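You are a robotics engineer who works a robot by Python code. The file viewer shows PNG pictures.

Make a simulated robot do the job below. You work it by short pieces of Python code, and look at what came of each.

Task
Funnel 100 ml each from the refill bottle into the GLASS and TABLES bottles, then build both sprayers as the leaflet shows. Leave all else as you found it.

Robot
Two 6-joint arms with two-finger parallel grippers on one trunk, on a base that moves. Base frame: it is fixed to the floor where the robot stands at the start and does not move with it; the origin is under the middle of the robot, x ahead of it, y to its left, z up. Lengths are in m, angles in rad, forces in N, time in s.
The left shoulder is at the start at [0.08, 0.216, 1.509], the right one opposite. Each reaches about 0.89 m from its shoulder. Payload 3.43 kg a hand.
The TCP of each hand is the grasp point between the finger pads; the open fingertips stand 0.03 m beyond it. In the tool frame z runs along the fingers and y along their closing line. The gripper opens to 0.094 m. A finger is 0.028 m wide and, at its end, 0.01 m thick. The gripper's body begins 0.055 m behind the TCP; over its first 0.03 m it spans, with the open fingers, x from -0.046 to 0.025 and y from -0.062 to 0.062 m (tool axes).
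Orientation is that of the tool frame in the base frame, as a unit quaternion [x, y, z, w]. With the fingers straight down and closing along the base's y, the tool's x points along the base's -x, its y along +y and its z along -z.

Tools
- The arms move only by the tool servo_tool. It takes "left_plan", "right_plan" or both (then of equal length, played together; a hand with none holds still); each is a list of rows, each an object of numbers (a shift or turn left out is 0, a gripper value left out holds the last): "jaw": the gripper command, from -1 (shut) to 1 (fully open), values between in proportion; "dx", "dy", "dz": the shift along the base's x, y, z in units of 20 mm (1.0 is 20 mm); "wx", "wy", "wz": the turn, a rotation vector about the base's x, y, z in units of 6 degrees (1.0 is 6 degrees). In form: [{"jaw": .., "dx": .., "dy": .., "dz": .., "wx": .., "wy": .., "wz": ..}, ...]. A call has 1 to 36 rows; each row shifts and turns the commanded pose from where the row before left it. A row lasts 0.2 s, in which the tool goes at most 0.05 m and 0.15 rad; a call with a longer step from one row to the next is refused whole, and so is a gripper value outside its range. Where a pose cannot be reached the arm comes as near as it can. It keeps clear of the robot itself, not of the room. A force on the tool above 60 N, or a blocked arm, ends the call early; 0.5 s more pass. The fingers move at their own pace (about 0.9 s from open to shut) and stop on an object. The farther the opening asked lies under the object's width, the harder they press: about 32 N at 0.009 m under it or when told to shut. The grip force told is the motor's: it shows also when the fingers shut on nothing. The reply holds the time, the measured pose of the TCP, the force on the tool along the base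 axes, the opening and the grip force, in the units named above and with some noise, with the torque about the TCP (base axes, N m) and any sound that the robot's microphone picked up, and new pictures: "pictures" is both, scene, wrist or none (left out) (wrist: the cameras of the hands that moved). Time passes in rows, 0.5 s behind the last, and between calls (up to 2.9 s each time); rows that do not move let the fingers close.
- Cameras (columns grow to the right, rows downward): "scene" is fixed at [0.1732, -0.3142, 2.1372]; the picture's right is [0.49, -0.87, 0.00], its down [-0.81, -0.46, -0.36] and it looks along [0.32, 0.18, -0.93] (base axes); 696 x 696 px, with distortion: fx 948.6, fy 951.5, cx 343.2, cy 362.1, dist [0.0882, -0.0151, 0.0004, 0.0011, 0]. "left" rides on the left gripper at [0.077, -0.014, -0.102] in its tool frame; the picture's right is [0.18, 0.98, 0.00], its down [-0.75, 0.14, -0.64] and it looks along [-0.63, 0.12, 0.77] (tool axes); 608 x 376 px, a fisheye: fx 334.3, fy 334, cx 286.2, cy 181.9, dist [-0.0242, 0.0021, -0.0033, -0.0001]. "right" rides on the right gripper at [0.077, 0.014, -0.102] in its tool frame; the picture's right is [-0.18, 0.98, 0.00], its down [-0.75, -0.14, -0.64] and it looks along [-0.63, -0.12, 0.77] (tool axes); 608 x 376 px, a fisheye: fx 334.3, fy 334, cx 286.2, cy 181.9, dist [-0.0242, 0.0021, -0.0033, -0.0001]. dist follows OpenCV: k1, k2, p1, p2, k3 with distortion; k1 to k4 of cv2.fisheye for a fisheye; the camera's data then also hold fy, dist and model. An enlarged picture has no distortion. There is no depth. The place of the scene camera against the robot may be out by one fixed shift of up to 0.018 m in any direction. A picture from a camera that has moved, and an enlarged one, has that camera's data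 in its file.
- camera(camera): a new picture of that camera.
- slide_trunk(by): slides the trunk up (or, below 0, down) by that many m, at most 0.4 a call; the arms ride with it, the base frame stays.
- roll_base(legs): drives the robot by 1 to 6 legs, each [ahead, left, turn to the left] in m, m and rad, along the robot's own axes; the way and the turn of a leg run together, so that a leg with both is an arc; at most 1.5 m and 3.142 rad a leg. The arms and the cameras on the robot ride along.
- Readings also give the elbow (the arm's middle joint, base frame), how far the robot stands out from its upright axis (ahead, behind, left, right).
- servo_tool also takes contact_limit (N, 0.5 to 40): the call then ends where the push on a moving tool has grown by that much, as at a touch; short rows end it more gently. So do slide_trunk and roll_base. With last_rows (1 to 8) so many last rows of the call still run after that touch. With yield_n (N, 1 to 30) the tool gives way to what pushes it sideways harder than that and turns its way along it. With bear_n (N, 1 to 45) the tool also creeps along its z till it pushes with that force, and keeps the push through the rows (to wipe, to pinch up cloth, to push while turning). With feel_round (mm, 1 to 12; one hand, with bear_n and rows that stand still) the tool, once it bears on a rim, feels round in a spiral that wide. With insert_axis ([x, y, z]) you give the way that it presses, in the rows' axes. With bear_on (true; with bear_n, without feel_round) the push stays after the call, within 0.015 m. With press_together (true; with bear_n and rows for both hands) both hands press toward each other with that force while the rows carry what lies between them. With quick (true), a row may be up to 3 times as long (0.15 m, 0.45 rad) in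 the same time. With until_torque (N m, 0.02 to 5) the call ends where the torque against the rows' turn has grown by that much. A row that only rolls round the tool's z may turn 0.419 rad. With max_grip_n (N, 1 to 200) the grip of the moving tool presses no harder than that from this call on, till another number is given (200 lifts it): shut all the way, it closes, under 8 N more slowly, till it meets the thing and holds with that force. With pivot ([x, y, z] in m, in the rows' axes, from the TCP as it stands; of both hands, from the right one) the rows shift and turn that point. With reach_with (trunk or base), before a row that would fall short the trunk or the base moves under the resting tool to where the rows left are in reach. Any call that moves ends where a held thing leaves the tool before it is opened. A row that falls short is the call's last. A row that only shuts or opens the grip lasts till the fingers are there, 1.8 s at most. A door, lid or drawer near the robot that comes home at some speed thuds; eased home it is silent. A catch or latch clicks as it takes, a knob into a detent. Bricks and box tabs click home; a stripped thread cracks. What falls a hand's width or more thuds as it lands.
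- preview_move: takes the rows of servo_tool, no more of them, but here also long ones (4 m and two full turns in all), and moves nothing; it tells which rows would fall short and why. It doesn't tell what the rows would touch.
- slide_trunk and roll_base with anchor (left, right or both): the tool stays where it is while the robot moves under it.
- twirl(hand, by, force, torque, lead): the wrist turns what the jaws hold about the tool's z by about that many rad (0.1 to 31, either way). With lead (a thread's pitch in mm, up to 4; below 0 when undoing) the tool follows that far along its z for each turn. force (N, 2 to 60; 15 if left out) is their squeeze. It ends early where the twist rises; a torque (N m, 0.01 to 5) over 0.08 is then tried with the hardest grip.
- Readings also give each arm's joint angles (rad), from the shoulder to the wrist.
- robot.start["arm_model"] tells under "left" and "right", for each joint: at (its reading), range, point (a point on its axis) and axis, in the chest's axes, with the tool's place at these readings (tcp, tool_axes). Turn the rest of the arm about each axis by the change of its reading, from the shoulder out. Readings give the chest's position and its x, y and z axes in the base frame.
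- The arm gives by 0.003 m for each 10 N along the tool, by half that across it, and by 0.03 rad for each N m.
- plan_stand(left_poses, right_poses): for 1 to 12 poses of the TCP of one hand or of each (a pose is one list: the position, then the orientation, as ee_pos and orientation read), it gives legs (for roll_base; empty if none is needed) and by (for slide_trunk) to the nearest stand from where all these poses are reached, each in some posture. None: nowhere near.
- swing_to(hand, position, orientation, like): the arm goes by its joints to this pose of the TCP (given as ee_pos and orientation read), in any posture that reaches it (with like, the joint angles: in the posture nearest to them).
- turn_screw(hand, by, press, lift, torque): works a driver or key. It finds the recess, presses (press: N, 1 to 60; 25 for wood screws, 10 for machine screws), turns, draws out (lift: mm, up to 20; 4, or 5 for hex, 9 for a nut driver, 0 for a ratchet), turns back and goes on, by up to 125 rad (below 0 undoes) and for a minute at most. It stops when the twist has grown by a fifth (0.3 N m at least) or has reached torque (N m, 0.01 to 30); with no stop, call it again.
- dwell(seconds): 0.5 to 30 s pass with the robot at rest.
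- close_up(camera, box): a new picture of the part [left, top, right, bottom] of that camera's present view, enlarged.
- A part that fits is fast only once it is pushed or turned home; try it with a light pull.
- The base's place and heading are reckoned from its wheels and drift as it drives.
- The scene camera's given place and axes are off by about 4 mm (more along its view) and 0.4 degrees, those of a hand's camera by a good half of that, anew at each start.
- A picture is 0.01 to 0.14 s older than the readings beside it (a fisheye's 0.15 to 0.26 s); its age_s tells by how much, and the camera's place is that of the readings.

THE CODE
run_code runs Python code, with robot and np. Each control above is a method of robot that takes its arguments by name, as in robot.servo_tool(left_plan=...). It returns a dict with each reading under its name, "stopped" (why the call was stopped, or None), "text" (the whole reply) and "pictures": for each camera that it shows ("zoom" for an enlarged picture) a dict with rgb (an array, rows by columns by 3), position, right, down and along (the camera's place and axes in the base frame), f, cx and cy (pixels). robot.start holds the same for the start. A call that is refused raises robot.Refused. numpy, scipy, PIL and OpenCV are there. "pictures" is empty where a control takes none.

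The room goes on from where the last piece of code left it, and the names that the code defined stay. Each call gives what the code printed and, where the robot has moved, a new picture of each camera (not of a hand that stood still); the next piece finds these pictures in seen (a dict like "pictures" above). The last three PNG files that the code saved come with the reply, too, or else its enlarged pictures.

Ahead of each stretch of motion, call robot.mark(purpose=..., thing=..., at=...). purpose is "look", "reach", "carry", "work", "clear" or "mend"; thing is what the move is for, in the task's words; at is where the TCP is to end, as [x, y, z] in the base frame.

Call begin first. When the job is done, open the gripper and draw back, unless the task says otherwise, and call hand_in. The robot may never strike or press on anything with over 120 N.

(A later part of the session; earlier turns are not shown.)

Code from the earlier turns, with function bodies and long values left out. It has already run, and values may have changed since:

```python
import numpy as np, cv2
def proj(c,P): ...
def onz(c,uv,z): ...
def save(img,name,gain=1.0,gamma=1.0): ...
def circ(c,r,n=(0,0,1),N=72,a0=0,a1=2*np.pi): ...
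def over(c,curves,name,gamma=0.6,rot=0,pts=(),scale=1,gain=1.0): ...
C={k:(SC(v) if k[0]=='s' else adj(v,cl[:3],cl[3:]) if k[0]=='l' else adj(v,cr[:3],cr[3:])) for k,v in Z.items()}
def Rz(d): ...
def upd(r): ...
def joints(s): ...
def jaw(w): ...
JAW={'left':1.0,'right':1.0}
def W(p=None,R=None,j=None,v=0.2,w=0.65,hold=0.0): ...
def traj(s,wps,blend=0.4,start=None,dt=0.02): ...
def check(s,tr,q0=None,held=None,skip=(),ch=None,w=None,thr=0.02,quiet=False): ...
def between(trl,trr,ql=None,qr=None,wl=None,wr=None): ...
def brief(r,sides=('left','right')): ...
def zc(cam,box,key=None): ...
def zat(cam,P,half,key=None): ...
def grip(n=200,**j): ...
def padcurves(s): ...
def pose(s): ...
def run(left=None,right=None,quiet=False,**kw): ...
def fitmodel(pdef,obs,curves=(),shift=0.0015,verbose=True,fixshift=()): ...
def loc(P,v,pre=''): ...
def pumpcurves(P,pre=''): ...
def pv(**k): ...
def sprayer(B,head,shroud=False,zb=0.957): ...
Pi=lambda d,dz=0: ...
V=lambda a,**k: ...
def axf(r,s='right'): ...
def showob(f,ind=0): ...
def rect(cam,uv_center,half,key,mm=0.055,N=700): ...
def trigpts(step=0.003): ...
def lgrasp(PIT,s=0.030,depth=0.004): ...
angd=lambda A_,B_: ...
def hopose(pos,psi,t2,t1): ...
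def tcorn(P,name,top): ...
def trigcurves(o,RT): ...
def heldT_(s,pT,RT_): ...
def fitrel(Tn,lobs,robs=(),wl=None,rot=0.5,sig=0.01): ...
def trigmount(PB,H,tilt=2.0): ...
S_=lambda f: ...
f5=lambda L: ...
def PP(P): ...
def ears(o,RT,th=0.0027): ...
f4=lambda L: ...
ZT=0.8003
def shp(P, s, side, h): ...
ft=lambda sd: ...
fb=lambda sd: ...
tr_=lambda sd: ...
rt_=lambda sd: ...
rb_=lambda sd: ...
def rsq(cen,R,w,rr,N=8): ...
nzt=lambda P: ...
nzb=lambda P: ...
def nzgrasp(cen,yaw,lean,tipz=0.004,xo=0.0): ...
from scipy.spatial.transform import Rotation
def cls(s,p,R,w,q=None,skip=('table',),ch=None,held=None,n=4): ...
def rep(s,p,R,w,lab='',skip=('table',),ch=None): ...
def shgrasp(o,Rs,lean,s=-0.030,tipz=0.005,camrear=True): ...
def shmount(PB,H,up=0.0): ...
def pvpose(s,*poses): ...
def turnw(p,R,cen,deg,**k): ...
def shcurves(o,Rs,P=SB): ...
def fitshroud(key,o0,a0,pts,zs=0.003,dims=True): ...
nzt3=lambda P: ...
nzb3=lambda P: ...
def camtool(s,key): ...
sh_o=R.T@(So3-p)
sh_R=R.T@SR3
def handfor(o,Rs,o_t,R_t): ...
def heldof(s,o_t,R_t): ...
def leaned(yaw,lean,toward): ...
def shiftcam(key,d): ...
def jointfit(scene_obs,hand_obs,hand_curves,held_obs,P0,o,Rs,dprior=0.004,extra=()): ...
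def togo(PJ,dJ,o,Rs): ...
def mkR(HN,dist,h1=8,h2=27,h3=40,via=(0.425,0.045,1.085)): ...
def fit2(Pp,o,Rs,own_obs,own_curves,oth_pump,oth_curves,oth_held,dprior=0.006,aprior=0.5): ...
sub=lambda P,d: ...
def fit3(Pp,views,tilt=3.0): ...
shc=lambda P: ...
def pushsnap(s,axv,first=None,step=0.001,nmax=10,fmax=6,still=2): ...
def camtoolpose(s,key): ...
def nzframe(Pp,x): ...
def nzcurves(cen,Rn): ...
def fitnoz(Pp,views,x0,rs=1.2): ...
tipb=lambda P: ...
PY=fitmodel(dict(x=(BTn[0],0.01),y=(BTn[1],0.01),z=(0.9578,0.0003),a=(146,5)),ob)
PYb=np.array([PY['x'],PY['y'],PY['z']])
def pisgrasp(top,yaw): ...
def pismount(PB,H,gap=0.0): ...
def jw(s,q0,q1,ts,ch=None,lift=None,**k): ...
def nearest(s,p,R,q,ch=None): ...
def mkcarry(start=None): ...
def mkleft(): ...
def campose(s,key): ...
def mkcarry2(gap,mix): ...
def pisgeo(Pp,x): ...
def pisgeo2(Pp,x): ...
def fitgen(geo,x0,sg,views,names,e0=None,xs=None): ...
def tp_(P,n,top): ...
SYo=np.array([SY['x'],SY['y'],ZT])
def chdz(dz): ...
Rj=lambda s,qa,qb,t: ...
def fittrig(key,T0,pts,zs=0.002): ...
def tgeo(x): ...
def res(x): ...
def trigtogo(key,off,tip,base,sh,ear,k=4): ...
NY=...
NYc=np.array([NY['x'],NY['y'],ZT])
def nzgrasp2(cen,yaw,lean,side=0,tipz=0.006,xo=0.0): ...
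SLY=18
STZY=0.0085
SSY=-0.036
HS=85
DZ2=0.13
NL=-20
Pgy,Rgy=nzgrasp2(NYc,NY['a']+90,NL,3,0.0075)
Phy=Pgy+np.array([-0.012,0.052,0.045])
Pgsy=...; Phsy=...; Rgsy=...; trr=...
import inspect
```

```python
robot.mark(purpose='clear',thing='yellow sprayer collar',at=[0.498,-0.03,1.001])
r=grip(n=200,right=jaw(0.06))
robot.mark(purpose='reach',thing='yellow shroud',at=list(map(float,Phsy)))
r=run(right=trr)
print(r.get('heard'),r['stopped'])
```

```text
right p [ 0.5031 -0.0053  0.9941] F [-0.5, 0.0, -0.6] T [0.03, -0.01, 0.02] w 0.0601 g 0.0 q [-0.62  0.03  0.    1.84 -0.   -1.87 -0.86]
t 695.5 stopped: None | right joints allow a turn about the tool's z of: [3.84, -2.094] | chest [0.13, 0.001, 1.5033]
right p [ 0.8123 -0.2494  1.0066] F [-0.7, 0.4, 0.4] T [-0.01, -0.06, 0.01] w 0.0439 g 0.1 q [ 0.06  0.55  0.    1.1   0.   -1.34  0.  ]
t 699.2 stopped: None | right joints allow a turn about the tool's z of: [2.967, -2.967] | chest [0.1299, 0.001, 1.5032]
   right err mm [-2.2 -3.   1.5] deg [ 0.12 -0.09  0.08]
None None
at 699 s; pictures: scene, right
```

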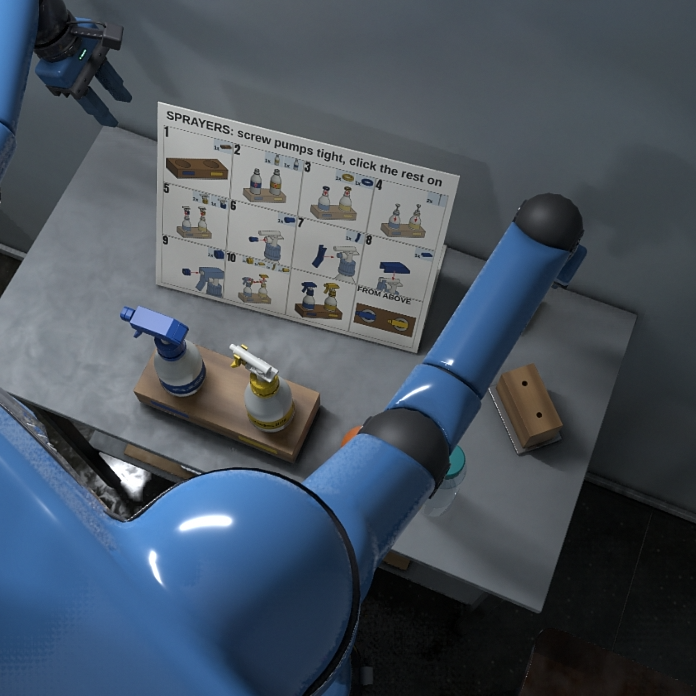

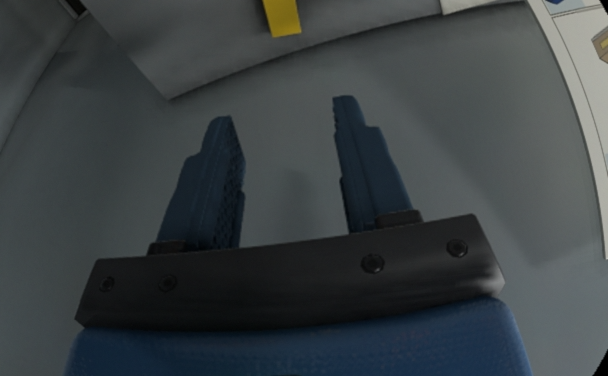

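```python
for dz in (0,-0.04,-0.08,-0.11,-0.13):
    for s in ('left','right'):
        p,R=pose(s); 
        try: rep(s,p+[0,0,dz],R,0.034 if s=='left' else 0.044,lab=f'{s} {dz}',ch=chdz(dz))
        except Exception as e: print(s,dz,e)
print(Phy,Pgy if 'Pgy' in globals() else None,NY,NYc if 'NYc' in globals() else None)
```

```text
left 0 left [0.742 0.401 1.012] [([0.45, 0.69, 0.0, 0.86, 0.35, -1.62, 1.21], 0.39), ([0.45, 0.69, 0.0, 0.86, -2.8, 1.62, -1.93], 0.07)] [('body/wall', 27), ('fing/wall', 43), ('cam/wall', 53), ('cam/leaflet', 66)]
right 0 right [ 0.808 -0.25   1.007] [([0.06, 0.54, 0.0, 1.11, 0.0, -1.34, 0.0], 0.67)] [('body/wall', 60), ('fing/wall', 62), ('body/leaflet', 85), ('fing/leaflet', 88)]
left -0.04 left [0.742 0.401 0.972] [([0.45, 0.69, 0.0, 0.86, 0.35, -1.62, 1.21], 0.39), ([0.45, 0.69, 0.0, 0.86, -2.8, 1.62, -1.93], 0.07)] [('body/wall', 27), ('cam/leaflet', 32), ('fing/wall', 43), ('cam/wall', 53)]
right -0.04 right [ 0.808 -0.25   0.967] [([0.06, 0.54, 0.0, 1.11, 0.0, -1.34, 0.0], 0.67)] [('body/wall', 60), ('fing/wall', 62), ('body/leaflet', 78), ('fing/leaflet', 84)]
left -0.08 left [0.742 0.401 0.932] [([0.45, 0.69, 0.0, 0.86, 0.35, -1.62, 1.21], 0.39), ([0.45, 0.69, 0.0, 0.86, -2.8, 1.62, -1.93], 0.07)] [('cam/leaflet', 22), ('body/wall', 27), ('fing/wall', 43), ('cam/wall', 53)]
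right -0.08 right [ 0.808 -0.25   0.927] [([0.06, 0.54, 0.0, 1.11, 0.0, -1.34, 0.0], 0.67)] [('body/wall', 60), ('fing/wall', 62), ('fing/holder', 66), ('body/leaflet', 70)]
left -0.11 left [0.742 0.401 0.902] [([0.45, 0.69, 0.0, 0.86, 0.35, -1.62, 1.21], 0.39), ([0.45, 0.69, 0.0, 0.86, -2.8, 1.62, -1.93], 0.07)] [('cam/leaflet', 24), ('body/wall', 27), ('fing/wall', 43), ('cam/wall', 53)]
right -0.11 right [ 0.808 -0.25   0.897] [([0.06, 0.54, 0.0, 1.11, 0.0, -1.34, 0.0], 0.67)] [('fing/holder', 56), ('arm/refill', 57), ('body/wall', 60), ('fing/wall', 62)]
left -0.13 left [0.742 0.401 0.882] [([0.45, 0.69, 0.0, 0.86, 0.35, -1.62, 1.21], 0.39), ([0.45, 0.69, 0.0, 0.86, -2.8, 1.62, -1.93], 0.07)] [('body/wall', 27), ('cam/leaflet', 28), ('fing/wall', 43), ('cam/wall', 53)]
right -0.13 right [ 0.808 -0.25   0.877] [([0.06, 0.54, 0.0, 1.11, 0.0, -1.34, 0.0], 0.67)] [('arm/refill', 38), ('fing/holder', 49), ('body/holder', 55), ('body/wall', 60)]
[0.7419 0.4028 0.881 ] [0.7539 0.3508 0.836 ] {'x': np.float64(0.756378525551166), 'y': np.float64(0.34069019055936434), 'z': np.float64(0.8003459331682189), 'a': np.float64(5.753980014600439), 'w': np.float64(0.016179662882330803), 'r': np.float64(0.004356347546280245), 'h': np.float64(0.014249428577552726)} [0.7564 0.3407 0.8003]
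at 699 s; pictures: none, as the robot has not moved
```

```python
robot.mark(purpose='reach',thing='yellow shroud and yellow nozzle',at=list(map(float,Phsy-[0,0,DZ2])))
r=upd(robot.slide_trunk(by=-DZ2)); brief(r)
r=upd(robot.dwell(seconds=0.5))
for s in ('left','right'):
    C[s[0]+'190']=robot.camera(camera=s)['pictures'][s]
print(C['l190'].keys())
```

```text
left p [0.7452 0.3997 0.8842] F [1.1, 0.4, -0.3] T [-0.01, 0.0, 0.0] w 0.0338 g 0.1 q [ 0.46  0.69  0.    0.87  0.35 -1.63  1.22]
right p [ 0.812  -0.2489  0.8776] F [-0.2, 0.1, 0.0] T [0.0, 0.01, 0.0] w 0.0439 g 0.2 q [ 0.06  0.55  0.    1.1   0.   -1.33  0.  ]
t 701.4 stopped: None |  | chest [0.1293, -0.0006, 1.3738]
dict_keys(['position', 'right', 'down', 'along', 'f', 'cx', 'cy', 'fy', 'dist', 'model', 'age_s', 'rgb'])
at 702 s; pictures: scene, right, left
```

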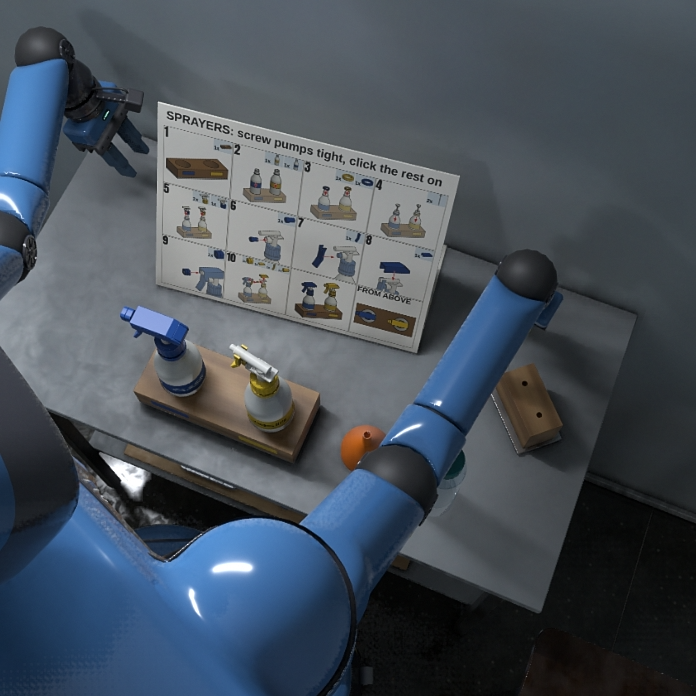

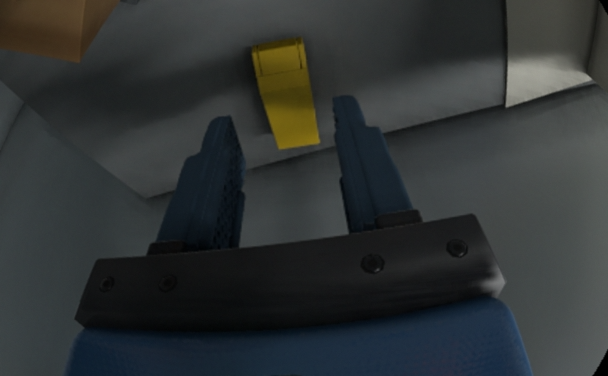

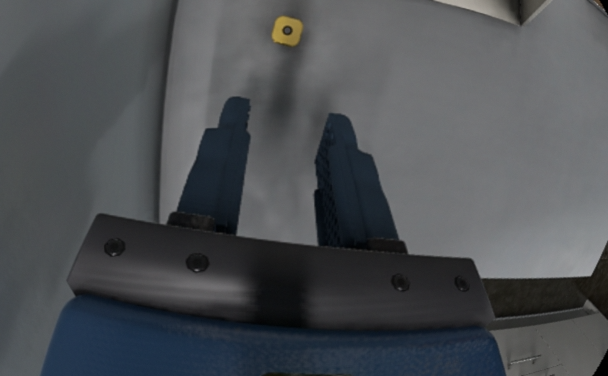

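```python
SYR=Rz(-3.6); print(SYo)
SYo3=np.r_[SYo[:2],ZT]
c=zat('right',SYo3+SYR@np.array([-0.034,0,0.009]),70,'r191')
over(C['r191'],shcurves(SYo3,SYR),'a.png')
c=zat('left',NYc+[0,0,0.007],32,'l191')
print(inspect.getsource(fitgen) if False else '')
over(C['l191'],[nzt3(NY),nzb3(NY)],'b.png')
```

```text
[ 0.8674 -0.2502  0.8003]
at 702 s; pictures: a.png, b.png
```

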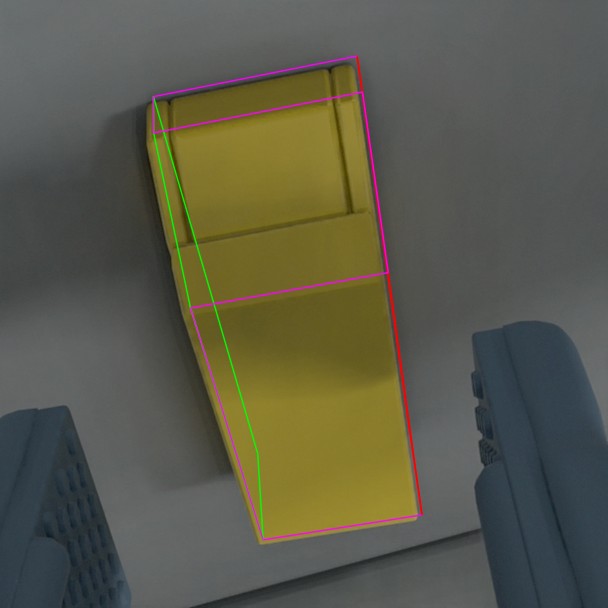

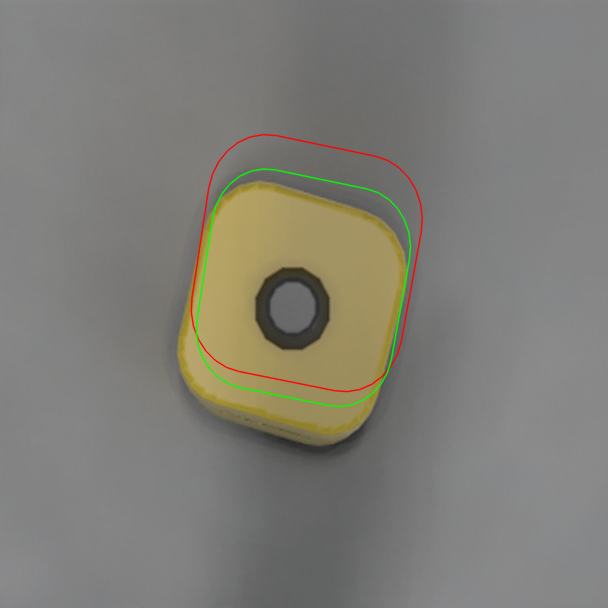

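```python
SYf=fitshroud('r191',SYo3,-3.6,[('ft',-1,(261,544)),('ft',1,(418,519)),('tr',-1,(190,312)),('tr',1,(386,274)),('rb',-1,(148,103)),('rb',1,(355,64)),('rt',-1,(147,140)),('rt',1,(359,97))],zs=0.003)
top=[(262,183),(310,196),(365,212),(395,235),(405,270),(392,330),(378,390),(355,425),(320,432),(265,417),(215,402),(188,380),(183,345),(196,290),(210,230),(230,195)]
bot=[(225,417),(270,433),(320,446)]
pd=dict(x=(NY['x'],0.01),y=(NY['y'],0.01),z=(ZT,0.003),a=(NY['a'],10),w=(NY['w'],0.0003),r=(NY['r'],0.0005),h=(NY['h'],0.0003))
NY2=fitmodel(pd,[('l191',lambda P:np.array([P['x'],P['y'],P['z']+P['h']+0.0015]),(293,308))],[('l191',nzt3,top),('l191',nzb3,bot)],fixshift=('l191',))
over(C['l191'],[nzt3(NY2),nzb3(NY2)],'b.png')
SYo2=np.array([SYf['x'],SYf['y'],SYf['z']]); over(C['r191'],shcurves(SYo2,Rz(SYf['a'])),'a.png')
```

```text
{'x': (0.8676, 0.001), 'y': (-0.2505, 0.0003), 'z': (0.801, 0.0009), 'a': (-3.4375, 0.2111), 'W': (0.0261, 0.0002), 'L': (0.068, 0.0004), 'Lt': (0.0502, 0.0003)}
shifts []
[('r191', (261, 544), [-0.5, 0.0]), ('r191', (418, 519), [2.6, -0.3]), ('r191', (190, 312), [-4.3, -0.2]), ('r191', (386, 274), [-0.8, 1.6]), ('r191', (148, 103), [0.9, 0.1]), ('r191', (355, 64), [-1.0, -2.1]), ('r191', (147, 140), [2.1, -0.4]), ('r191', (359, 97), [0.3, 1.0])]
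{'x': (0.7564, 0.0001), 'y': (0.3436, 0.0005), 'z': (0.7975, 0.0042), 'a': (0.8353, 0.7974), 'w': (0.0157, 0.0004), 'r': (0.0041, 0.0002), 'h': (0.0143, 0.0003)}
shifts []
[('l191', (293, 308), [1.1, 0.4]), ('l191', 'curve', [0.9, 1.1, 2.0, -0.1, -1.8, -2.1, -0.4, 0.6, -0.6, -0.0, 0.6, 2.6, -1.4, -2.8, -2.7, -0.9]), ('l191', 'curve', [-1.0, 1.5, 1.0])]
at 702 s; pictures: b.png, a.png
```

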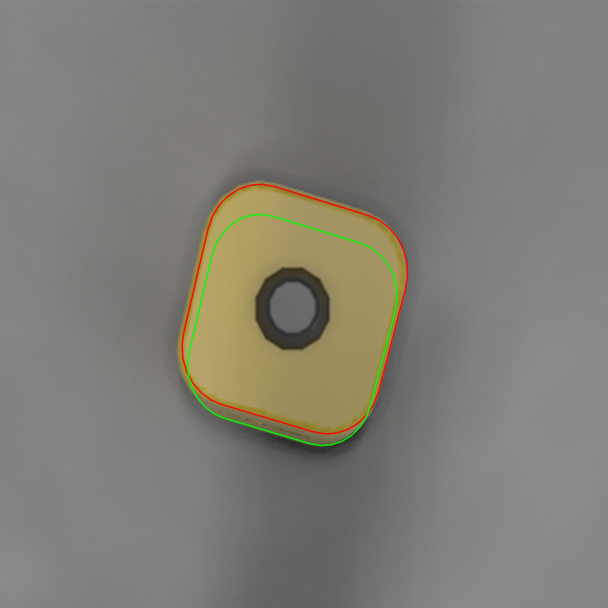

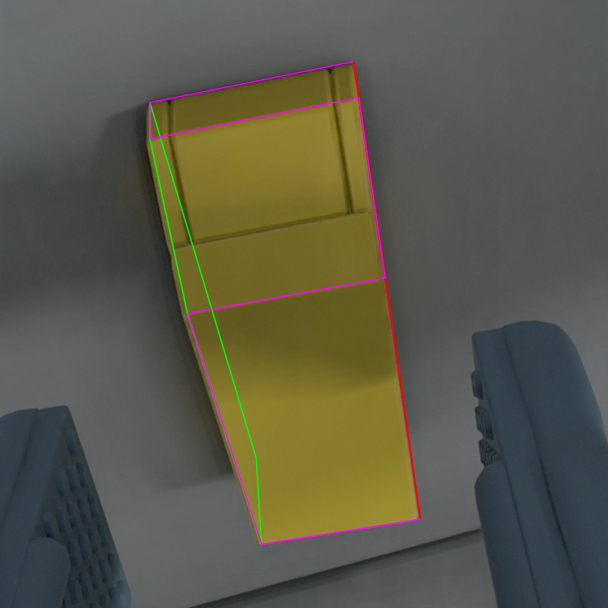

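```python
zc('scene',[155,235,290,320],'s192')
save(C['s192']['rgb'],'a.png')
zc('scene',[285,250,430,350],'s193')
save(C['s193']['rgb'],'b.png')
from PIL import Image
im=Image.fromarray(C['l191']['rgb'][380:470,190:370]).resize((900,450),Image.BICUBIC); im=np.array(im).astype(float); im=np.clip((im-im.mean())*3+128,0,255).astype(np.uint8); Image.fromarray(im).save('c.png')
```

```text
at 702 s; pictures: a.png, b.png, c.png
```

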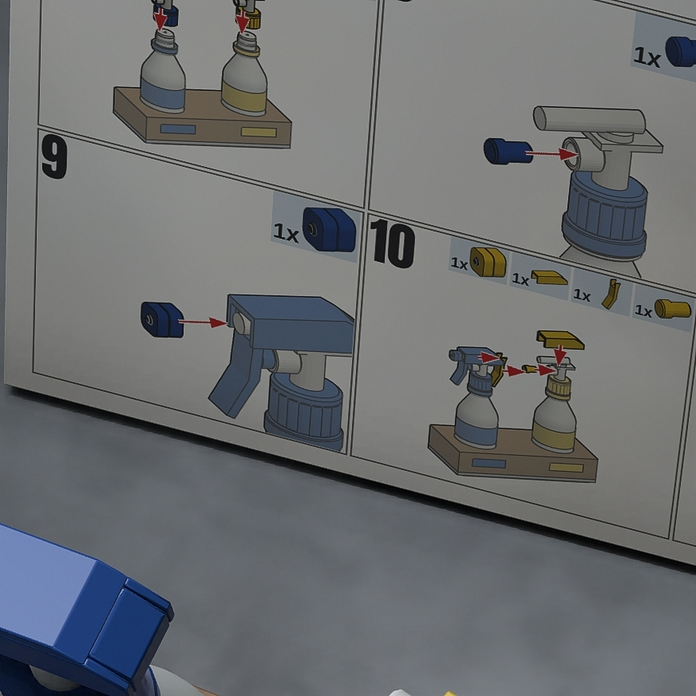

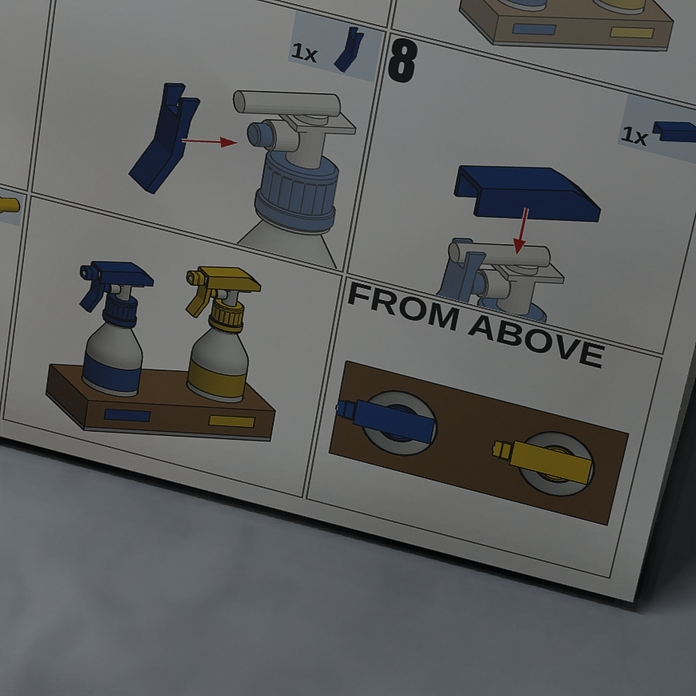

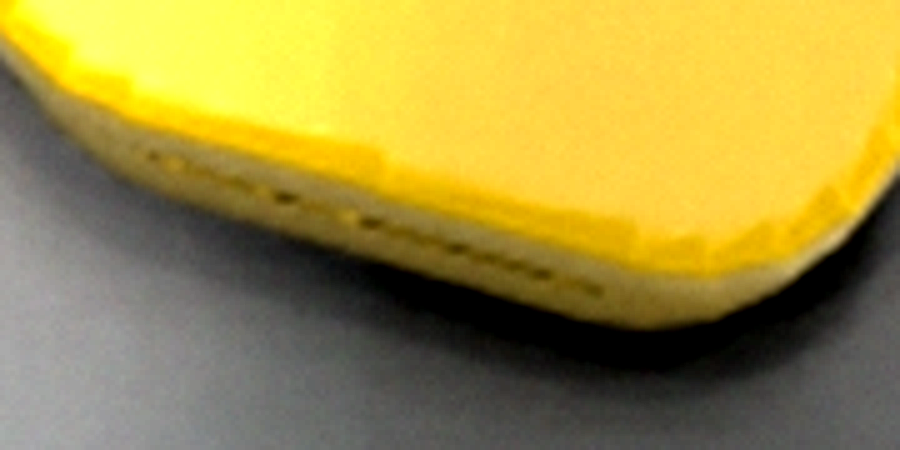

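```python
NYc=np.array([NY2['x'],NY2['y']+0.0003,ZT])
for yaw,side in ((90.8,3),(92.5,3),(90.8,4),(90.8,0)):
    Pgy,Rgy=nzgrasp2(NYc,yaw,NL,side,0.0075)
    rep('left',Pgy,Rgy,0.034,lab=f'{yaw} {side}')
Pgsy,Rgsy=shgrasp(np.r_[SYo2[:2],ZT],Rz(SYf['a']),SLY,SSY,STZY)
rep('right',Pgsy,Rgsy,0.044)
print(pose('left'),pose('right'),NL)
```

```text
90.8 3 left [0.755 0.354 0.836] [([0.37, 0.76, 0.0, 0.59, 0.35, -1.43, 1.14], 0.55), ([0.37, 0.76, 0.0, 0.59, -2.79, 1.43, -2.0], 0.07)] [('fing/leafbase', 8), ('body/wall', 16), ('cam/leaflet', 16), ('fing/wall', 35)]
92.5 3 left [0.754 0.354 0.836] [([0.37, 0.74, 0.0, 0.62, 0.35, -1.43, 1.17], 0.57), ([0.37, 0.74, 0.0, 0.62, -2.79, 1.43, -1.97], 0.07)] [('fing/leafbase', 8), ('cam/leaflet', 17), ('body/wall', 17), ('fing/wall', 36)]
90.8 4 left [0.754 0.354 0.836] [([0.37, 0.73, 0.0, 0.63, 0.35, -1.44, 1.14], 0.57), ([0.37, 0.73, 0.0, 0.63, -2.79, 1.44, -2.0], 0.07)] [('fing/leafbase', 8), ('cam/leaflet', 13), ('body/wall', 17), ('fing/wall', 36)]
90.8 0 left [0.756 0.354 0.836] [([0.36, 0.86, 0.0, 0.39, 0.33, -1.38, 1.14], 0.35), ([0.36, 0.86, 0.0, 0.39, -2.81, 1.38, -2.01], 0.05)] [('fing/leafbase', 7), ('body/wall', 10), ('cam/leaflet', 24), ('fing/wall', 30)]
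 right [ 0.822 -0.248  0.837] [([0.05, 0.62, 0.0, 0.84, -0.0, -1.15, 0.01], 0.81)] [('cam/holder', 27), ('body/holder', 39), ('arm/refill', 42), ('body/wall', 45)]
(array([0.7417, 0.4027, 0.8814]), array([[ 0.0784, -0.9932,  0.0862],
       [-0.9368, -0.103 , -0.3345],
       [ 0.3411, -0.0545, -0.9385]])) (array([ 0.8091, -0.2484,  0.8768]), array([[-0.949 ,  0.0584,  0.3099],
       [ 0.0559,  0.9983, -0.0169],
       [-0.3103,  0.0013, -0.9506]])) -20
at 702 s; pictures: none, as the robot has not moved
```

```python
Pgy,Rgy=nzgrasp2(NYc,91.5,NL,3,0.0075)
trl=traj('left',[W(Pgy-Rgy[:,2]*0.022,Rgy,v=0.06),W(Pgy-Rgy[:,2]*0.004,Rgy,v=0.035,hold=0.4)])
trr=traj('right',[W(Pgsy-Rgsy[:,2]*0.003,Rgsy,v=0.035,hold=0.4)])
check('left',trl,skip=('table',),w=0.034); check('right',trr,skip=('table',),w=0.044); print(len(trl),len(trr))
```

```text
left rows 11 ikerr 0.0000@11 margin 0.39 max dq 0.04 q_end [ 0.37  0.74  0.    0.63  0.35 -1.45  1.16]
   near: [('cam', 'leaflet', np.float64(6.3), 5), ('fing', 'leafbase', np.float64(12.0), 9), ('body', 'wall', np.float64(16.4), 9)]
right rows 10 ikerr 0.0000@9 margin 0.68 max dq 0.04 q_end [ 0.05  0.62  0.    0.87 -0.   -1.17  0.01]
   near: []
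12 11
at 702 s; pictures: none, as the robot has not moved
```

```python
trl=traj('left',[W(Pgy+[-0.002,0.022,0.018],Rgy,v=0.06),W(Pgy+[0,0.002,0.004],Rgy,v=0.035,hold=0.4)])
check('left',trl,skip=('table',),w=0.034); print(len(trl))
```

```text
left rows 11 ikerr 0.0000@11 margin 0.39 max dq 0.06 q_end [ 0.37  0.74  0.    0.62  0.35 -1.45  1.16]
   near: [('fing', 'leafbase', np.float64(12.5), 9), ('cam', 'leaflet', np.float64(12.8), 6), ('body', 'wall', np.float64(15.9), 6)]
12
at 702 s; pictures: none, as the robot has not moved
```

```python
robot.mark(purpose='reach',thing='yellow nozzle and yellow shroud',at=list(map(float,Pgy)))
r=run(left=trl,right=trr,contact_limit=6)
print(r.get('heard'),r['stopped'])
zat('right',SYo2+Rz(SYf['a'])@np.array([-0.034,0,0.009]),110,'r194')
over(C['r194'],shcurves(SYo2,Rz(SYf['a']))+padcurves('right'),'a.png')
zat('left',NYc+[0,0,0.007],75,'l194')
over(C['l194'],[nzt3(NY2),nzb3(NY2)]+padcurves('left'),'b.png')
```

```text
left p [0.7588 0.3538 0.8422] F [-0.2, -0.1, 0.3] T [0.01, 0.03, 0.0] w 0.0338 g 0.0 q [ 0.37  0.73  0.    0.65  0.35 -1.47  1.17]
right p [ 0.8242 -0.2483  0.8392] F [0.3, 0.4, 0.5] T [0.02, -0.06, -0.01] w 0.0439 g 0.1 q [ 0.05  0.61  0.    0.88  0.   -1.17  0.01]
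t 705.2 stopped: None | left joints allow a turn about the tool's z of: [4.189, -1.745] / right joints allow a turn about the tool's z of: [2.967, -2.967] | chest [0.1297, -0.0005, 1.3738]
   left err mm [0.8 0.5 0.6] deg [0.02 0.24 0.15]
   right err mm [-2.3 -0.4  0.2] deg [-0.02 -0.07  0.1 ]
None None
at 705 s; pictures: scene, right, left, a.png, b.png
```

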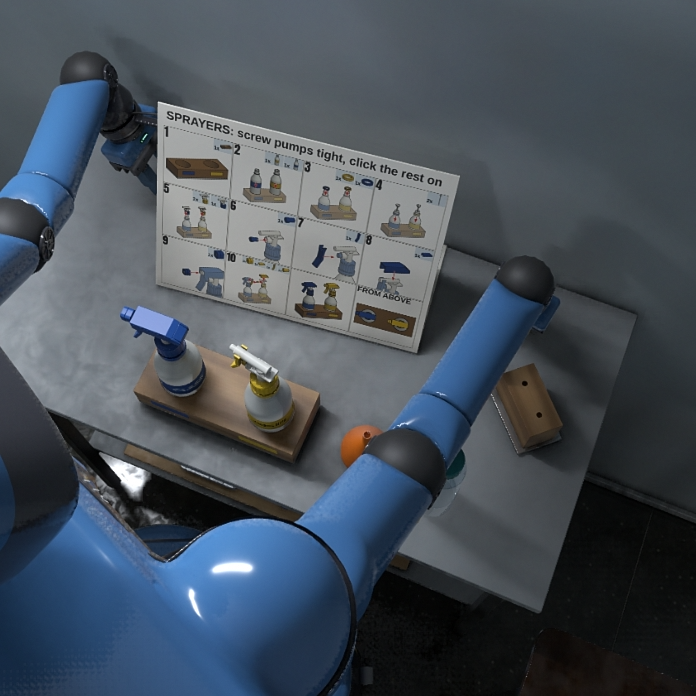

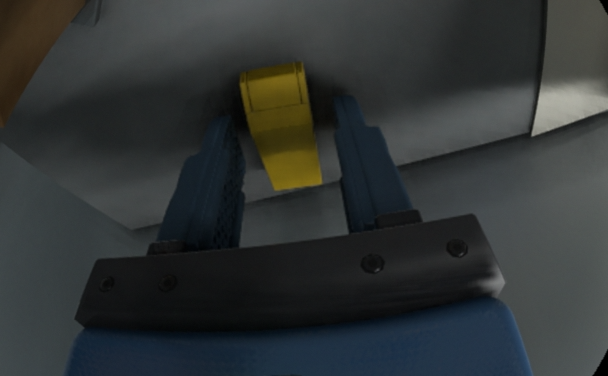

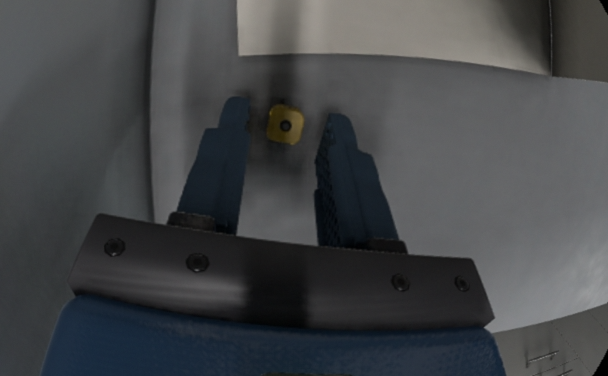

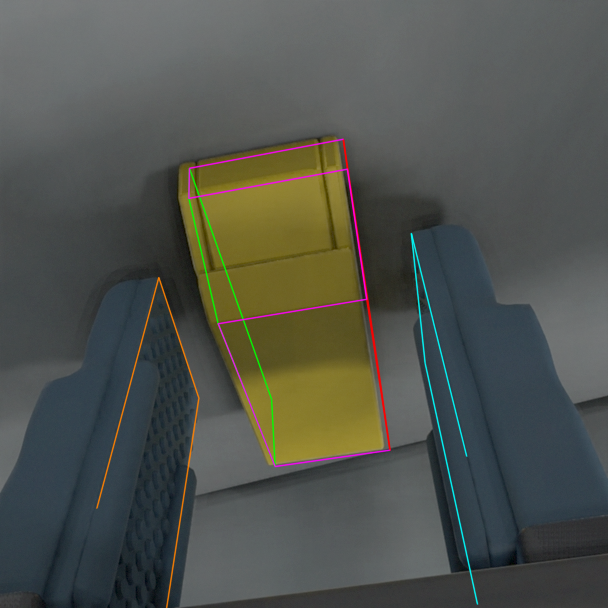

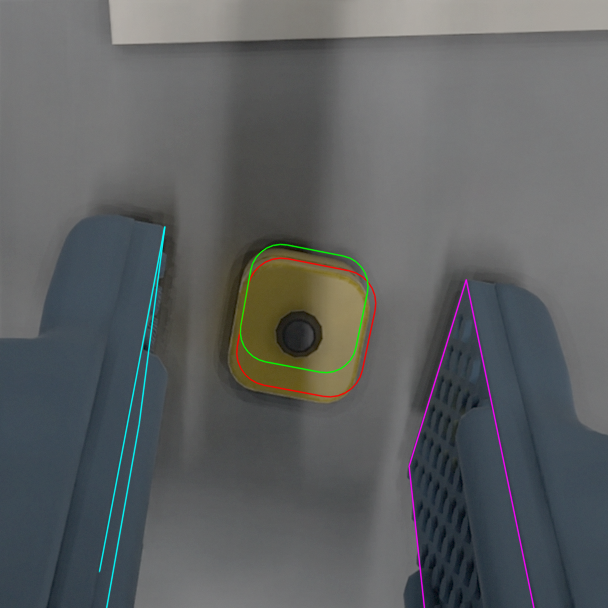

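```python
SYg=fitshroud('r194',SYo2,SYf['a'],[('ft',-1,(269,464)),('ft',1,(384,449)),('tr',-1,(213,322)),('tr',1,(361,298)),('rb',-1,(180,165)),('rb',1,(337,135)),('rt',-1,(180,196)),('rt',1,(341,165))],zs=0.003)
p,R=pose('right'); Pg2,Rg2=shgrasp(np.array([SYg['x'],SYg['y'],SYg['z']]),Rz(SYg['a']),SLY,SSY,STZY); dR_=Pg2-p; print('right to go',np.round(dR_*1000,1),np.round(np.degrees(Rotation.from_matrix(Rg2@R.T).as_rotvec()),2))
top=[(275,262),(310,267),(345,275),(366,295),(366,330),(358,375),(345,398),(320,403),(290,398),(255,392),(232,375),(230,345),(238,300),(250,270)]
pd=dict(x=(NY2['x'],0.01),y=(NY2['y'],0.01),z=(ZT,0.003),a=(NY2['a'],3),w=(NY['w'],0.0002),r=(NY['r'],0.0005),h=(NY['h'],0.0003))
NY3=fitmodel(pd,[('l194',lambda P:np.array([P['x'],P['y'],P['z']+P['h']+0.0015]),(299,334))],[('l194',nzt3,top),('l194',nzb3,[(280,248),(310,252),(345,260)])],fixshift=('l194',))
p,R=pose('left'); Pg3,Rg3=nzgrasp2(np.array([NY3['x'],NY3['y'],ZT]),91.5,NL,3,0.0075); dL_=Pg3-p; print('left to go',np.round(dL_*1000,1))
```

```text
{'x': (0.8668, 0.001), 'y': (-0.2515, 0.0003), 'z': (0.8009, 0.0008), 'a': (-3.5027, 0.229), 'W': (0.0261, 0.0002), 'L': (0.0683, 0.0004), 'Lt': (0.0497, 0.0004)}
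shifts []
[('r194', (269, 464), [-0.0, 1.0]), ('r194', (384, 449), [0.9, -0.4]), ('r194', (213, 322), [-2.1, 0.3]), ('r194', (361, 298), [-0.4, -0.3]), ('r194', (180, 165), [1.3, -0.2]), ('r194', (337, 135), [-0.2, 0.5]), ('r194', (180, 196), [0.5, -1.1]), ('r194', (341, 165), [-0.3, 0.4])]
right to go [ 2.4 -0.6 -2.4] [ 0.02  0.07 -0.16]
{'x': (0.7571, 0.0001), 'y': (0.3443, 0.0004), 'z': (0.7982, 0.0021), 'a': (1.7438, 1.1273), 'w': (0.0161, 0.0002), 'r': (0.0042, 0.0003), 'h': (0.0143, 0.0003)}
shifts []
[('l194', (299, 334), [0.0, 2.0]), ('l194', 'curve', [-0.4, 0.3, -1.0, -1.9, -0.7, 0.1, 1.7, -0.0, -0.1, 0.1, 0.3, -0.3, -1.1, -0.0]), ('l194', 'curve', [-0.2, 1.2, 0.7])]
left to go [-0.1 -2.1 -4.6]
at 705 s; pictures: none, as the robot has not moved
```

```python
r=upd(robot.servo_tool(left_plan=[V(dL_*0.5),V(dL_*0.5),{}],right_plan=[V(dR_*0.5),V(dR_*0.5),{}],contact_limit=4)); brief(r); print(r.get('heard'))
if not r['stopped']:
    r=upd(robot.servo_tool(left_plan=[{'jaw':-1.0}],max_grip_n=4.5)); JAW['left']=-1.0; brief(r,('left',))
    r=upd(robot.servo_tool(right_plan=[{'jaw':-1.0}],max_grip_n=6)); JAW['right']=-1.0; brief(r,('right',))
```

```text
left p [0.7593 0.3519 0.8383] F [-0.2, -0.3, -0.5] T [-0.01, -0.04, -0.02] w 0.0338 g 0.0 q [ 0.37  0.74  0.    0.62  0.35 -1.45  1.16]
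right p [ 0.8271 -0.2503  0.8364] F [-0.6, 0.7, -0.5] T [-0.03, 0.01, 0.02] w 0.0439 g 0.0 q [ 0.05  0.62  0.    0.84  0.   -1.15  0.  ]
t 706.2 stopped: None | left joints allow a turn about the tool's z of: [4.014, -1.745] / right joints allow a turn about the tool's z of: [2.967, -2.967] | chest [0.1297, -0.0005, 1.3738]
None
left p [0.7591 0.3521 0.8384] F [-0.5, -0.2, 0.0] T [-0.02, 0.03, 0.03] w 0.0156 g 3.6 q [ 0.37  0.75  0.    0.61  0.35 -1.45  1.16]
t 709.0 stopped: None | left joints allow a turn about the tool's z of: [4.014, -1.745] | chest [0.1294, -0.0006, 1.3738]
right p [ 0.8264 -0.2479  0.8369] F [-0.6, -0.3, -0.8] T [-0.01, 0.02, 0.0] w 0.0264 g 7.2 q [ 0.05  0.62  0.    0.84  0.   -1.15  0.  ]
t 711.0 stopped: None | right joints allow a turn about the tool's z of: [2.967, -2.967] | chest [0.1294, -0.0006, 1.3738]
at 711 s; pictures: scene, right, left
```

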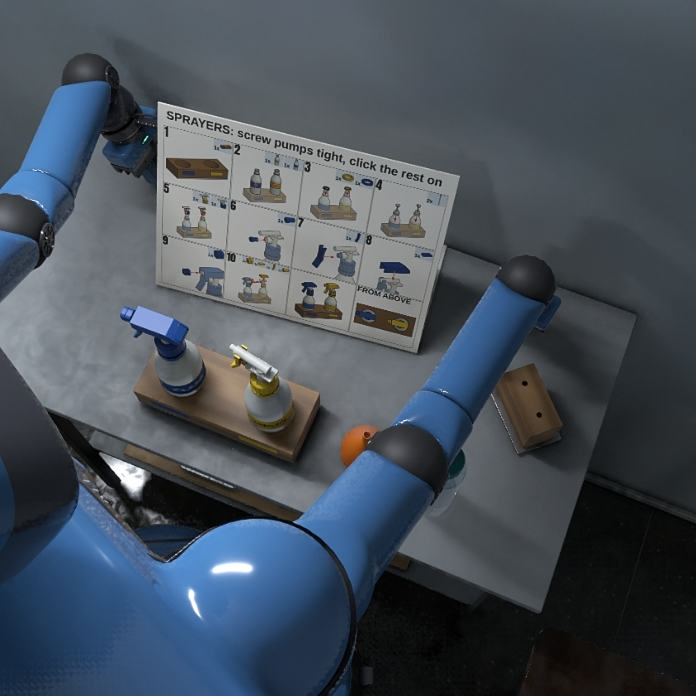

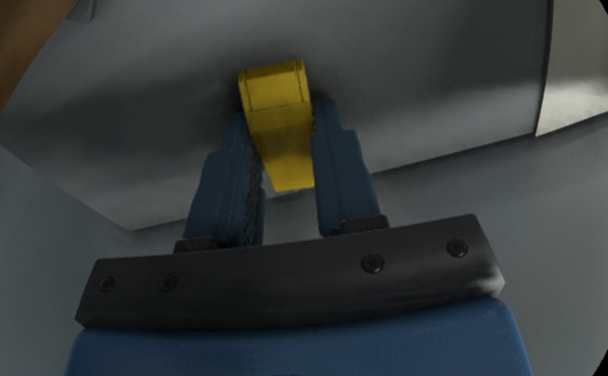

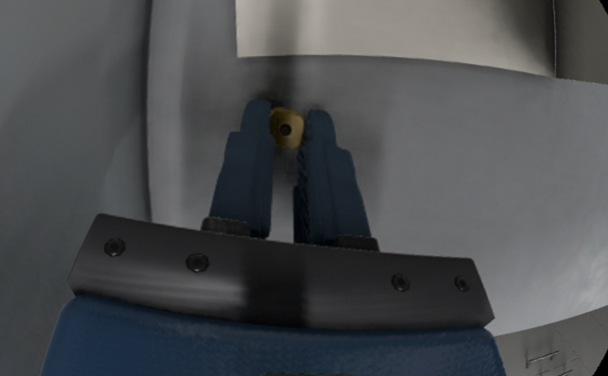

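```python
zat('right',SYo2+Rz(SYf['a'])@np.array([-0.034,0,0.009]),100,'r195')
over(C['r195'],shcurves(np.array([SYg['x'],SYg['y'],SYg['z']]),Rz(SYg['a'])),'a.png')
zat('left',NYc+[0,0,0.007],40,'l195')
over(C['l195'],[nzt3(NY3),nzb3(NY3)],'b.png')
print('blue in-hand',sh_o,sh_R)
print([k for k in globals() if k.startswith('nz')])
```

```text
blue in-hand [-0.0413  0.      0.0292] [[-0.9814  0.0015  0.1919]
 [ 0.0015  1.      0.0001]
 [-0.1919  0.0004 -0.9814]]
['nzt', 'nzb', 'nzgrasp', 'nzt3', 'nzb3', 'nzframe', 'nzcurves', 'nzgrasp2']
at 711 s; pictures: a.png, b.png
```

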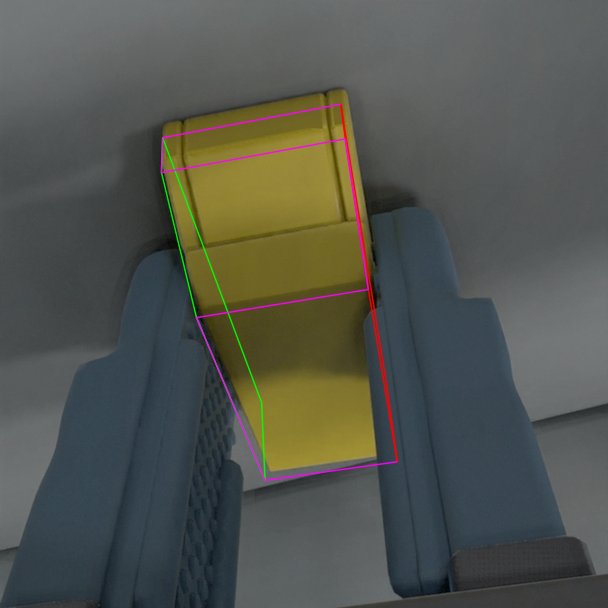

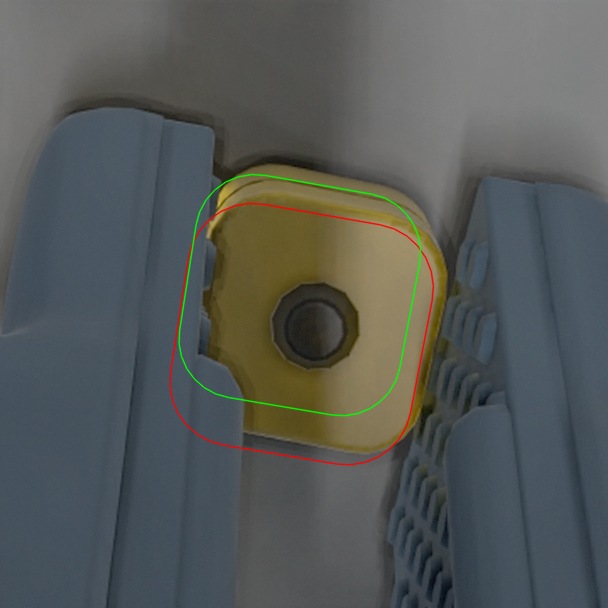

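```python
SYh=fitshroud('r195',np.array([SYg['x'],SYg['y'],SYg['z']]),SYg['a'],[('ft',-1,(267,472)),('tr',-1,(197,308)),('tr',1,(370,279)),('rb',-1,(163,123)),('rb',1,(346,88)),('rt',-1,(162,158)),('rt',1,(350,123))],zs=0.002)
p,R=pose('right'); o=np.array([SYh['x'],SYh['y'],SYh['z']]); sh_o=R.T@(o-p); sh_R=R.T@Rz(SYh['a']); print(sh_o,sh_R)
over(C['r195'],shcurves(o,Rz(SYh['a'])),'a.png')
top=[(255,196),(300,199),(350,207),(400,216),(432,240),(446,275),(438,335),(426,400),(405,440),(370,455),(310,446),(255,436),(213,232)]
pd=dict(x=(NY3['x'],0.01),y=(NY3['y'],0.01),z=(ZT,0.002),a=(NY3['a'],3),w=(NY['w'],0.0002),r=(NY['r'],0.0005),h=(NY['h'],0.0003))
NY4=fitmodel(pd,[('l195',lambda P:np.array([P['x'],P['y'],P['z']+P['h']+0.0015]),(315,325))],[('l195',nzt3,top),('l195',nzb3,[(245,170),(280,164),(330,173),(385,184)])],fixshift=('l195',))
over(C['l195'],[nzt3(NY4),nzb3(NY4)],'b.png')
p,R=pose('left'); print(R.T@(np.array([NY4['x'],NY4['y'],NY4['z']])-p), R.T@np.array([0,0,1.]))
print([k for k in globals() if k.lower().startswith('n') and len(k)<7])
```

```text
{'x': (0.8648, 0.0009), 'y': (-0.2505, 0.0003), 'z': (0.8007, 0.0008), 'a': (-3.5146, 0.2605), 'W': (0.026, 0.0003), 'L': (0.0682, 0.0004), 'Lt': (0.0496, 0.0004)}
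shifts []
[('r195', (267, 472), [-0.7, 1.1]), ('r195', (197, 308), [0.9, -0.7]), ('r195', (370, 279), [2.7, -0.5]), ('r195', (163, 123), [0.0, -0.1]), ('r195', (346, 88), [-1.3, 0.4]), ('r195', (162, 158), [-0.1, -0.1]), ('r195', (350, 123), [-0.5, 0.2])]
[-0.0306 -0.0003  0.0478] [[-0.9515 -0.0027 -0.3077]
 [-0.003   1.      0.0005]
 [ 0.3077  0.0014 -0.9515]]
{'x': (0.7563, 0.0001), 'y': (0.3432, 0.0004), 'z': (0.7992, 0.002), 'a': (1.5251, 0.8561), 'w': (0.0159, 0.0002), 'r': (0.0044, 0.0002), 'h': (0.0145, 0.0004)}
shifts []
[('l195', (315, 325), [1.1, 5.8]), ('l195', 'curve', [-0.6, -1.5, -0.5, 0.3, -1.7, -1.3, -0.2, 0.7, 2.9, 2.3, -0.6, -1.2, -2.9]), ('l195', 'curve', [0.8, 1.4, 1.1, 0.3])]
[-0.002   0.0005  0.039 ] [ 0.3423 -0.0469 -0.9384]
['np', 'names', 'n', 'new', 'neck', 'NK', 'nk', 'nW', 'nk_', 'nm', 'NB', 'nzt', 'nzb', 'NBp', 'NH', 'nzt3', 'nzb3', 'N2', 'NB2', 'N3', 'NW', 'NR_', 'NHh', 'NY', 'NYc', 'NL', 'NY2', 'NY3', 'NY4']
at 711 s; pictures: a.png, b.png
```

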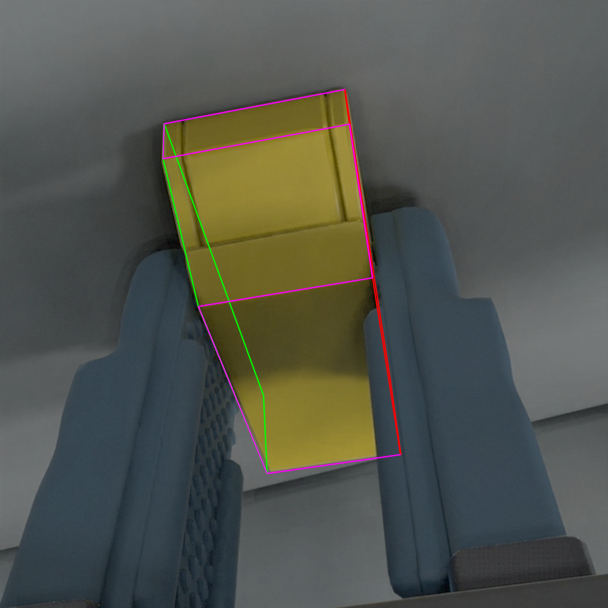

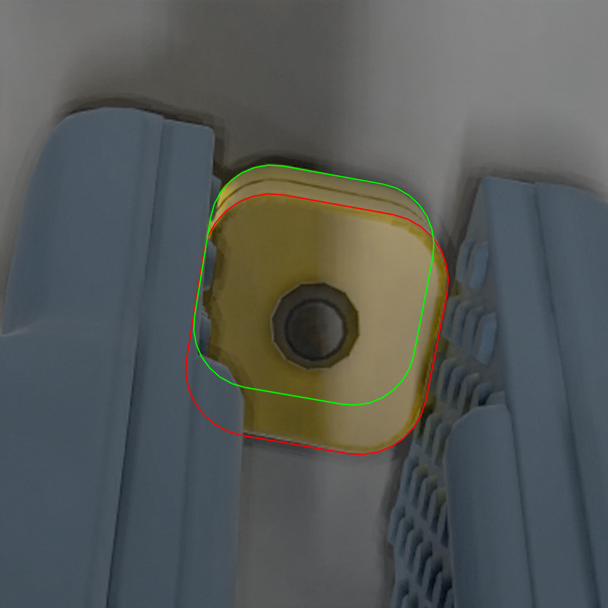

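```python
p,R=pose('left'); nz_o=R.T@(np.array([NY4['x'],NY4['y'],ZT])-p); nz_f=R.T@np.array([0,0,1.]); nz_R=R.T@Rz(NY4['a']); print(nz_o,nz_f)
pl,Rl=pose('left'); pr,Rr=pose('right')
trl=traj('left',[W(pl+[-0.001,0.004,0.008],Rl,v=0.05),W(pl+[-0.003,0.024,0.02],Rl,v=0.1),W(pl+[-0.014,0.052,0.045],Rl,v=0.12)])
trr=traj('right',[W(pr+[0,0,0.012],Rr,v=0.05),W(pr+[-0.008,0,0.042],Rr,v=0.1)])
check('left',trl,skip=('table',),w=0.016); check('right',trr,skip=('table',),w=0.026); print(len(trl),len(trr))
print(PY, PYb, HS)
for up in (0,0.02,0.032,0.04):
    o,Rs=shmount(PYb,HS,up); ph,Rh=handfor(o,Rs,sh_o,sh_R); rep('right',ph,Rh,0.026,lab=str(up),ch=chdz(0.13))
o,Rs=shmount(PYb,HS,0.032); ph,Rh=handfor(o+Rs[:,0]*0.028,Rs,sh_o,sh_R); rep('right',ph,Rh,0.026,lab='fw',ch=chdz(0.13))
```

```text
[-0.0016  0.0005  0.038 ] [ 0.3423 -0.0469 -0.9384]
left rows 6 ikerr 0.0000@4 margin 0.39 max dq 0.05 q_end [ 0.46  0.74  0.    0.77  0.34 -1.62  1.12]
   near: [('fing', 'leafbase', np.float64(9.4), 0), ('cam', 'leaflet', np.float64(13.4), 2), ('body', 'wall', np.float64(15.9), 0)]
right rows 5 ikerr 0.0000@1 margin 0.68 max dq 0.08 q_end [ 0.05  0.57  0.    1.08 -0.   -1.33  0.01]
   near: []
7 6
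{'x': np.float64(0.5012518717174572), 'y': np.float64(-0.0020173947310073016), 'z': np.float64(0.9578178589357375), 'a': np.float64(146.52584508740006)} [ 0.5013 -0.002   0.9578] 85
0 right [ 0.501 -0.007  1.043] [([-0.47, -0.05, 0.0, 2.04, 0.27, -1.82, -0.93], 0.19)] [('fing/yspray', 2), ('fing/tables', 35), ('body/yspray', 61), ('fing/bspray', 90)]
0.02 right [ 0.501 -0.007  1.063] [([-0.47, -0.03, 0.0, 2.09, 0.28, -1.88, -0.91], 0.12), ([-0.47, -0.03, 0.0, 2.09, -2.86, 1.88, 2.23], 0.0)] [('fing/yspray', 3), ('fing/tables', 55), ('body/yspray', 81), ('fing/bspray', 90)]
0.032 right [ 0.501 -0.007  1.075] [([-0.47, -0.02, 0.0, 2.12, 0.28, -1.92, -0.9], 0.09), ([-0.47, -0.02, 0.0, 2.12, -2.86, 1.92, 2.24], 0.0)] [('fing/yspray', 14), ('fing/tables', 67), ('fing/bspray', 93), ('body/yspray', 93)]
0.04 right [ 0.501 -0.007  1.083] [([-0.47, -0.01, 0.0, 2.13, 0.29, -1.95, -0.89], 0.06), ([-0.47, -0.01, 0.0, 2.13, -2.86, 1.95, 2.25], 0.01)] [('fing/yspray', 22), ('fing/tables', 75), ('fing/bspray', 95), ('body/yspray', 100)]
fw right [0.503 0.021 1.075] [([-0.54, 0.03, 0.0, 2.07, 0.27, -1.9, -0.84], 0.11)] [('fing/yspray', 14), ('fing/bspray', 66), ('fing/tables', 68), ('body/yspray', 91)]
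at 711 s; pictures: none, as the robot has not moved
```

```python
robot.mark(purpose='carry',thing='yellow shroud and yellow nozzle',at=list(map(float,trr[-1][0]+[0,0,DZ2])))
r=run(left=trl,right=trr); print(r.get('heard'),r['stopped'])
if not r['stopped']:
    r=upd(robot.slide_trunk(by=DZ2)); brief(r); print(r.get('heard'))
```

```text
left p [0.7445 0.4047 0.8824] F [0.1, 0.5, 0.1] T [-0.01, 0.0, -0.03] w 0.0159 g 3.9 q [ 0.46  0.73  0.    0.79  0.34 -1.63  1.13]
right p [ 0.8184 -0.25    0.8787] F [0.6, 0.6, -0.8] T [-0.03, 0.01, -0.02] w 0.0264 g 7.3 q [ 0.06  0.57  0.    1.07  0.   -1.33  0.  ]
t 712.7 stopped: None | left joints allow a turn about the tool's z of: [4.014, -1.745] / right joints allow a turn about the tool's z of: [2.967, -2.967] | chest [0.1305, -0.0001, 1.3733]
   left err mm [ 0.5 -0.8 -1.6] deg [-0.03  0.07 -0.05]
   right err mm [ 2.2 -1.3  1.7] deg [ 0.03 -0.1  -0.01]
None None
left p [0.7446 0.4041 1.0109] F [1.0, 1.2, -0.3] T [-0.03, 0.01, -0.01] w 0.0159 g 3.5 q [ 0.46  0.73  0.    0.8   0.34 -1.63  1.13]
right p [ 0.8177 -0.251   1.0084] F [-0.4, 0.4, -0.2] T [-0.02, 0.04, 0.0] w 0.0264 g 7.3 q [ 0.06  0.57  0.    1.08  0.   -1.33  0.  ]
t 714.9 stopped: None |  | chest [0.13, -0.0015, 1.5024]
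None
at 715 s; pictures: scene, right, left
```

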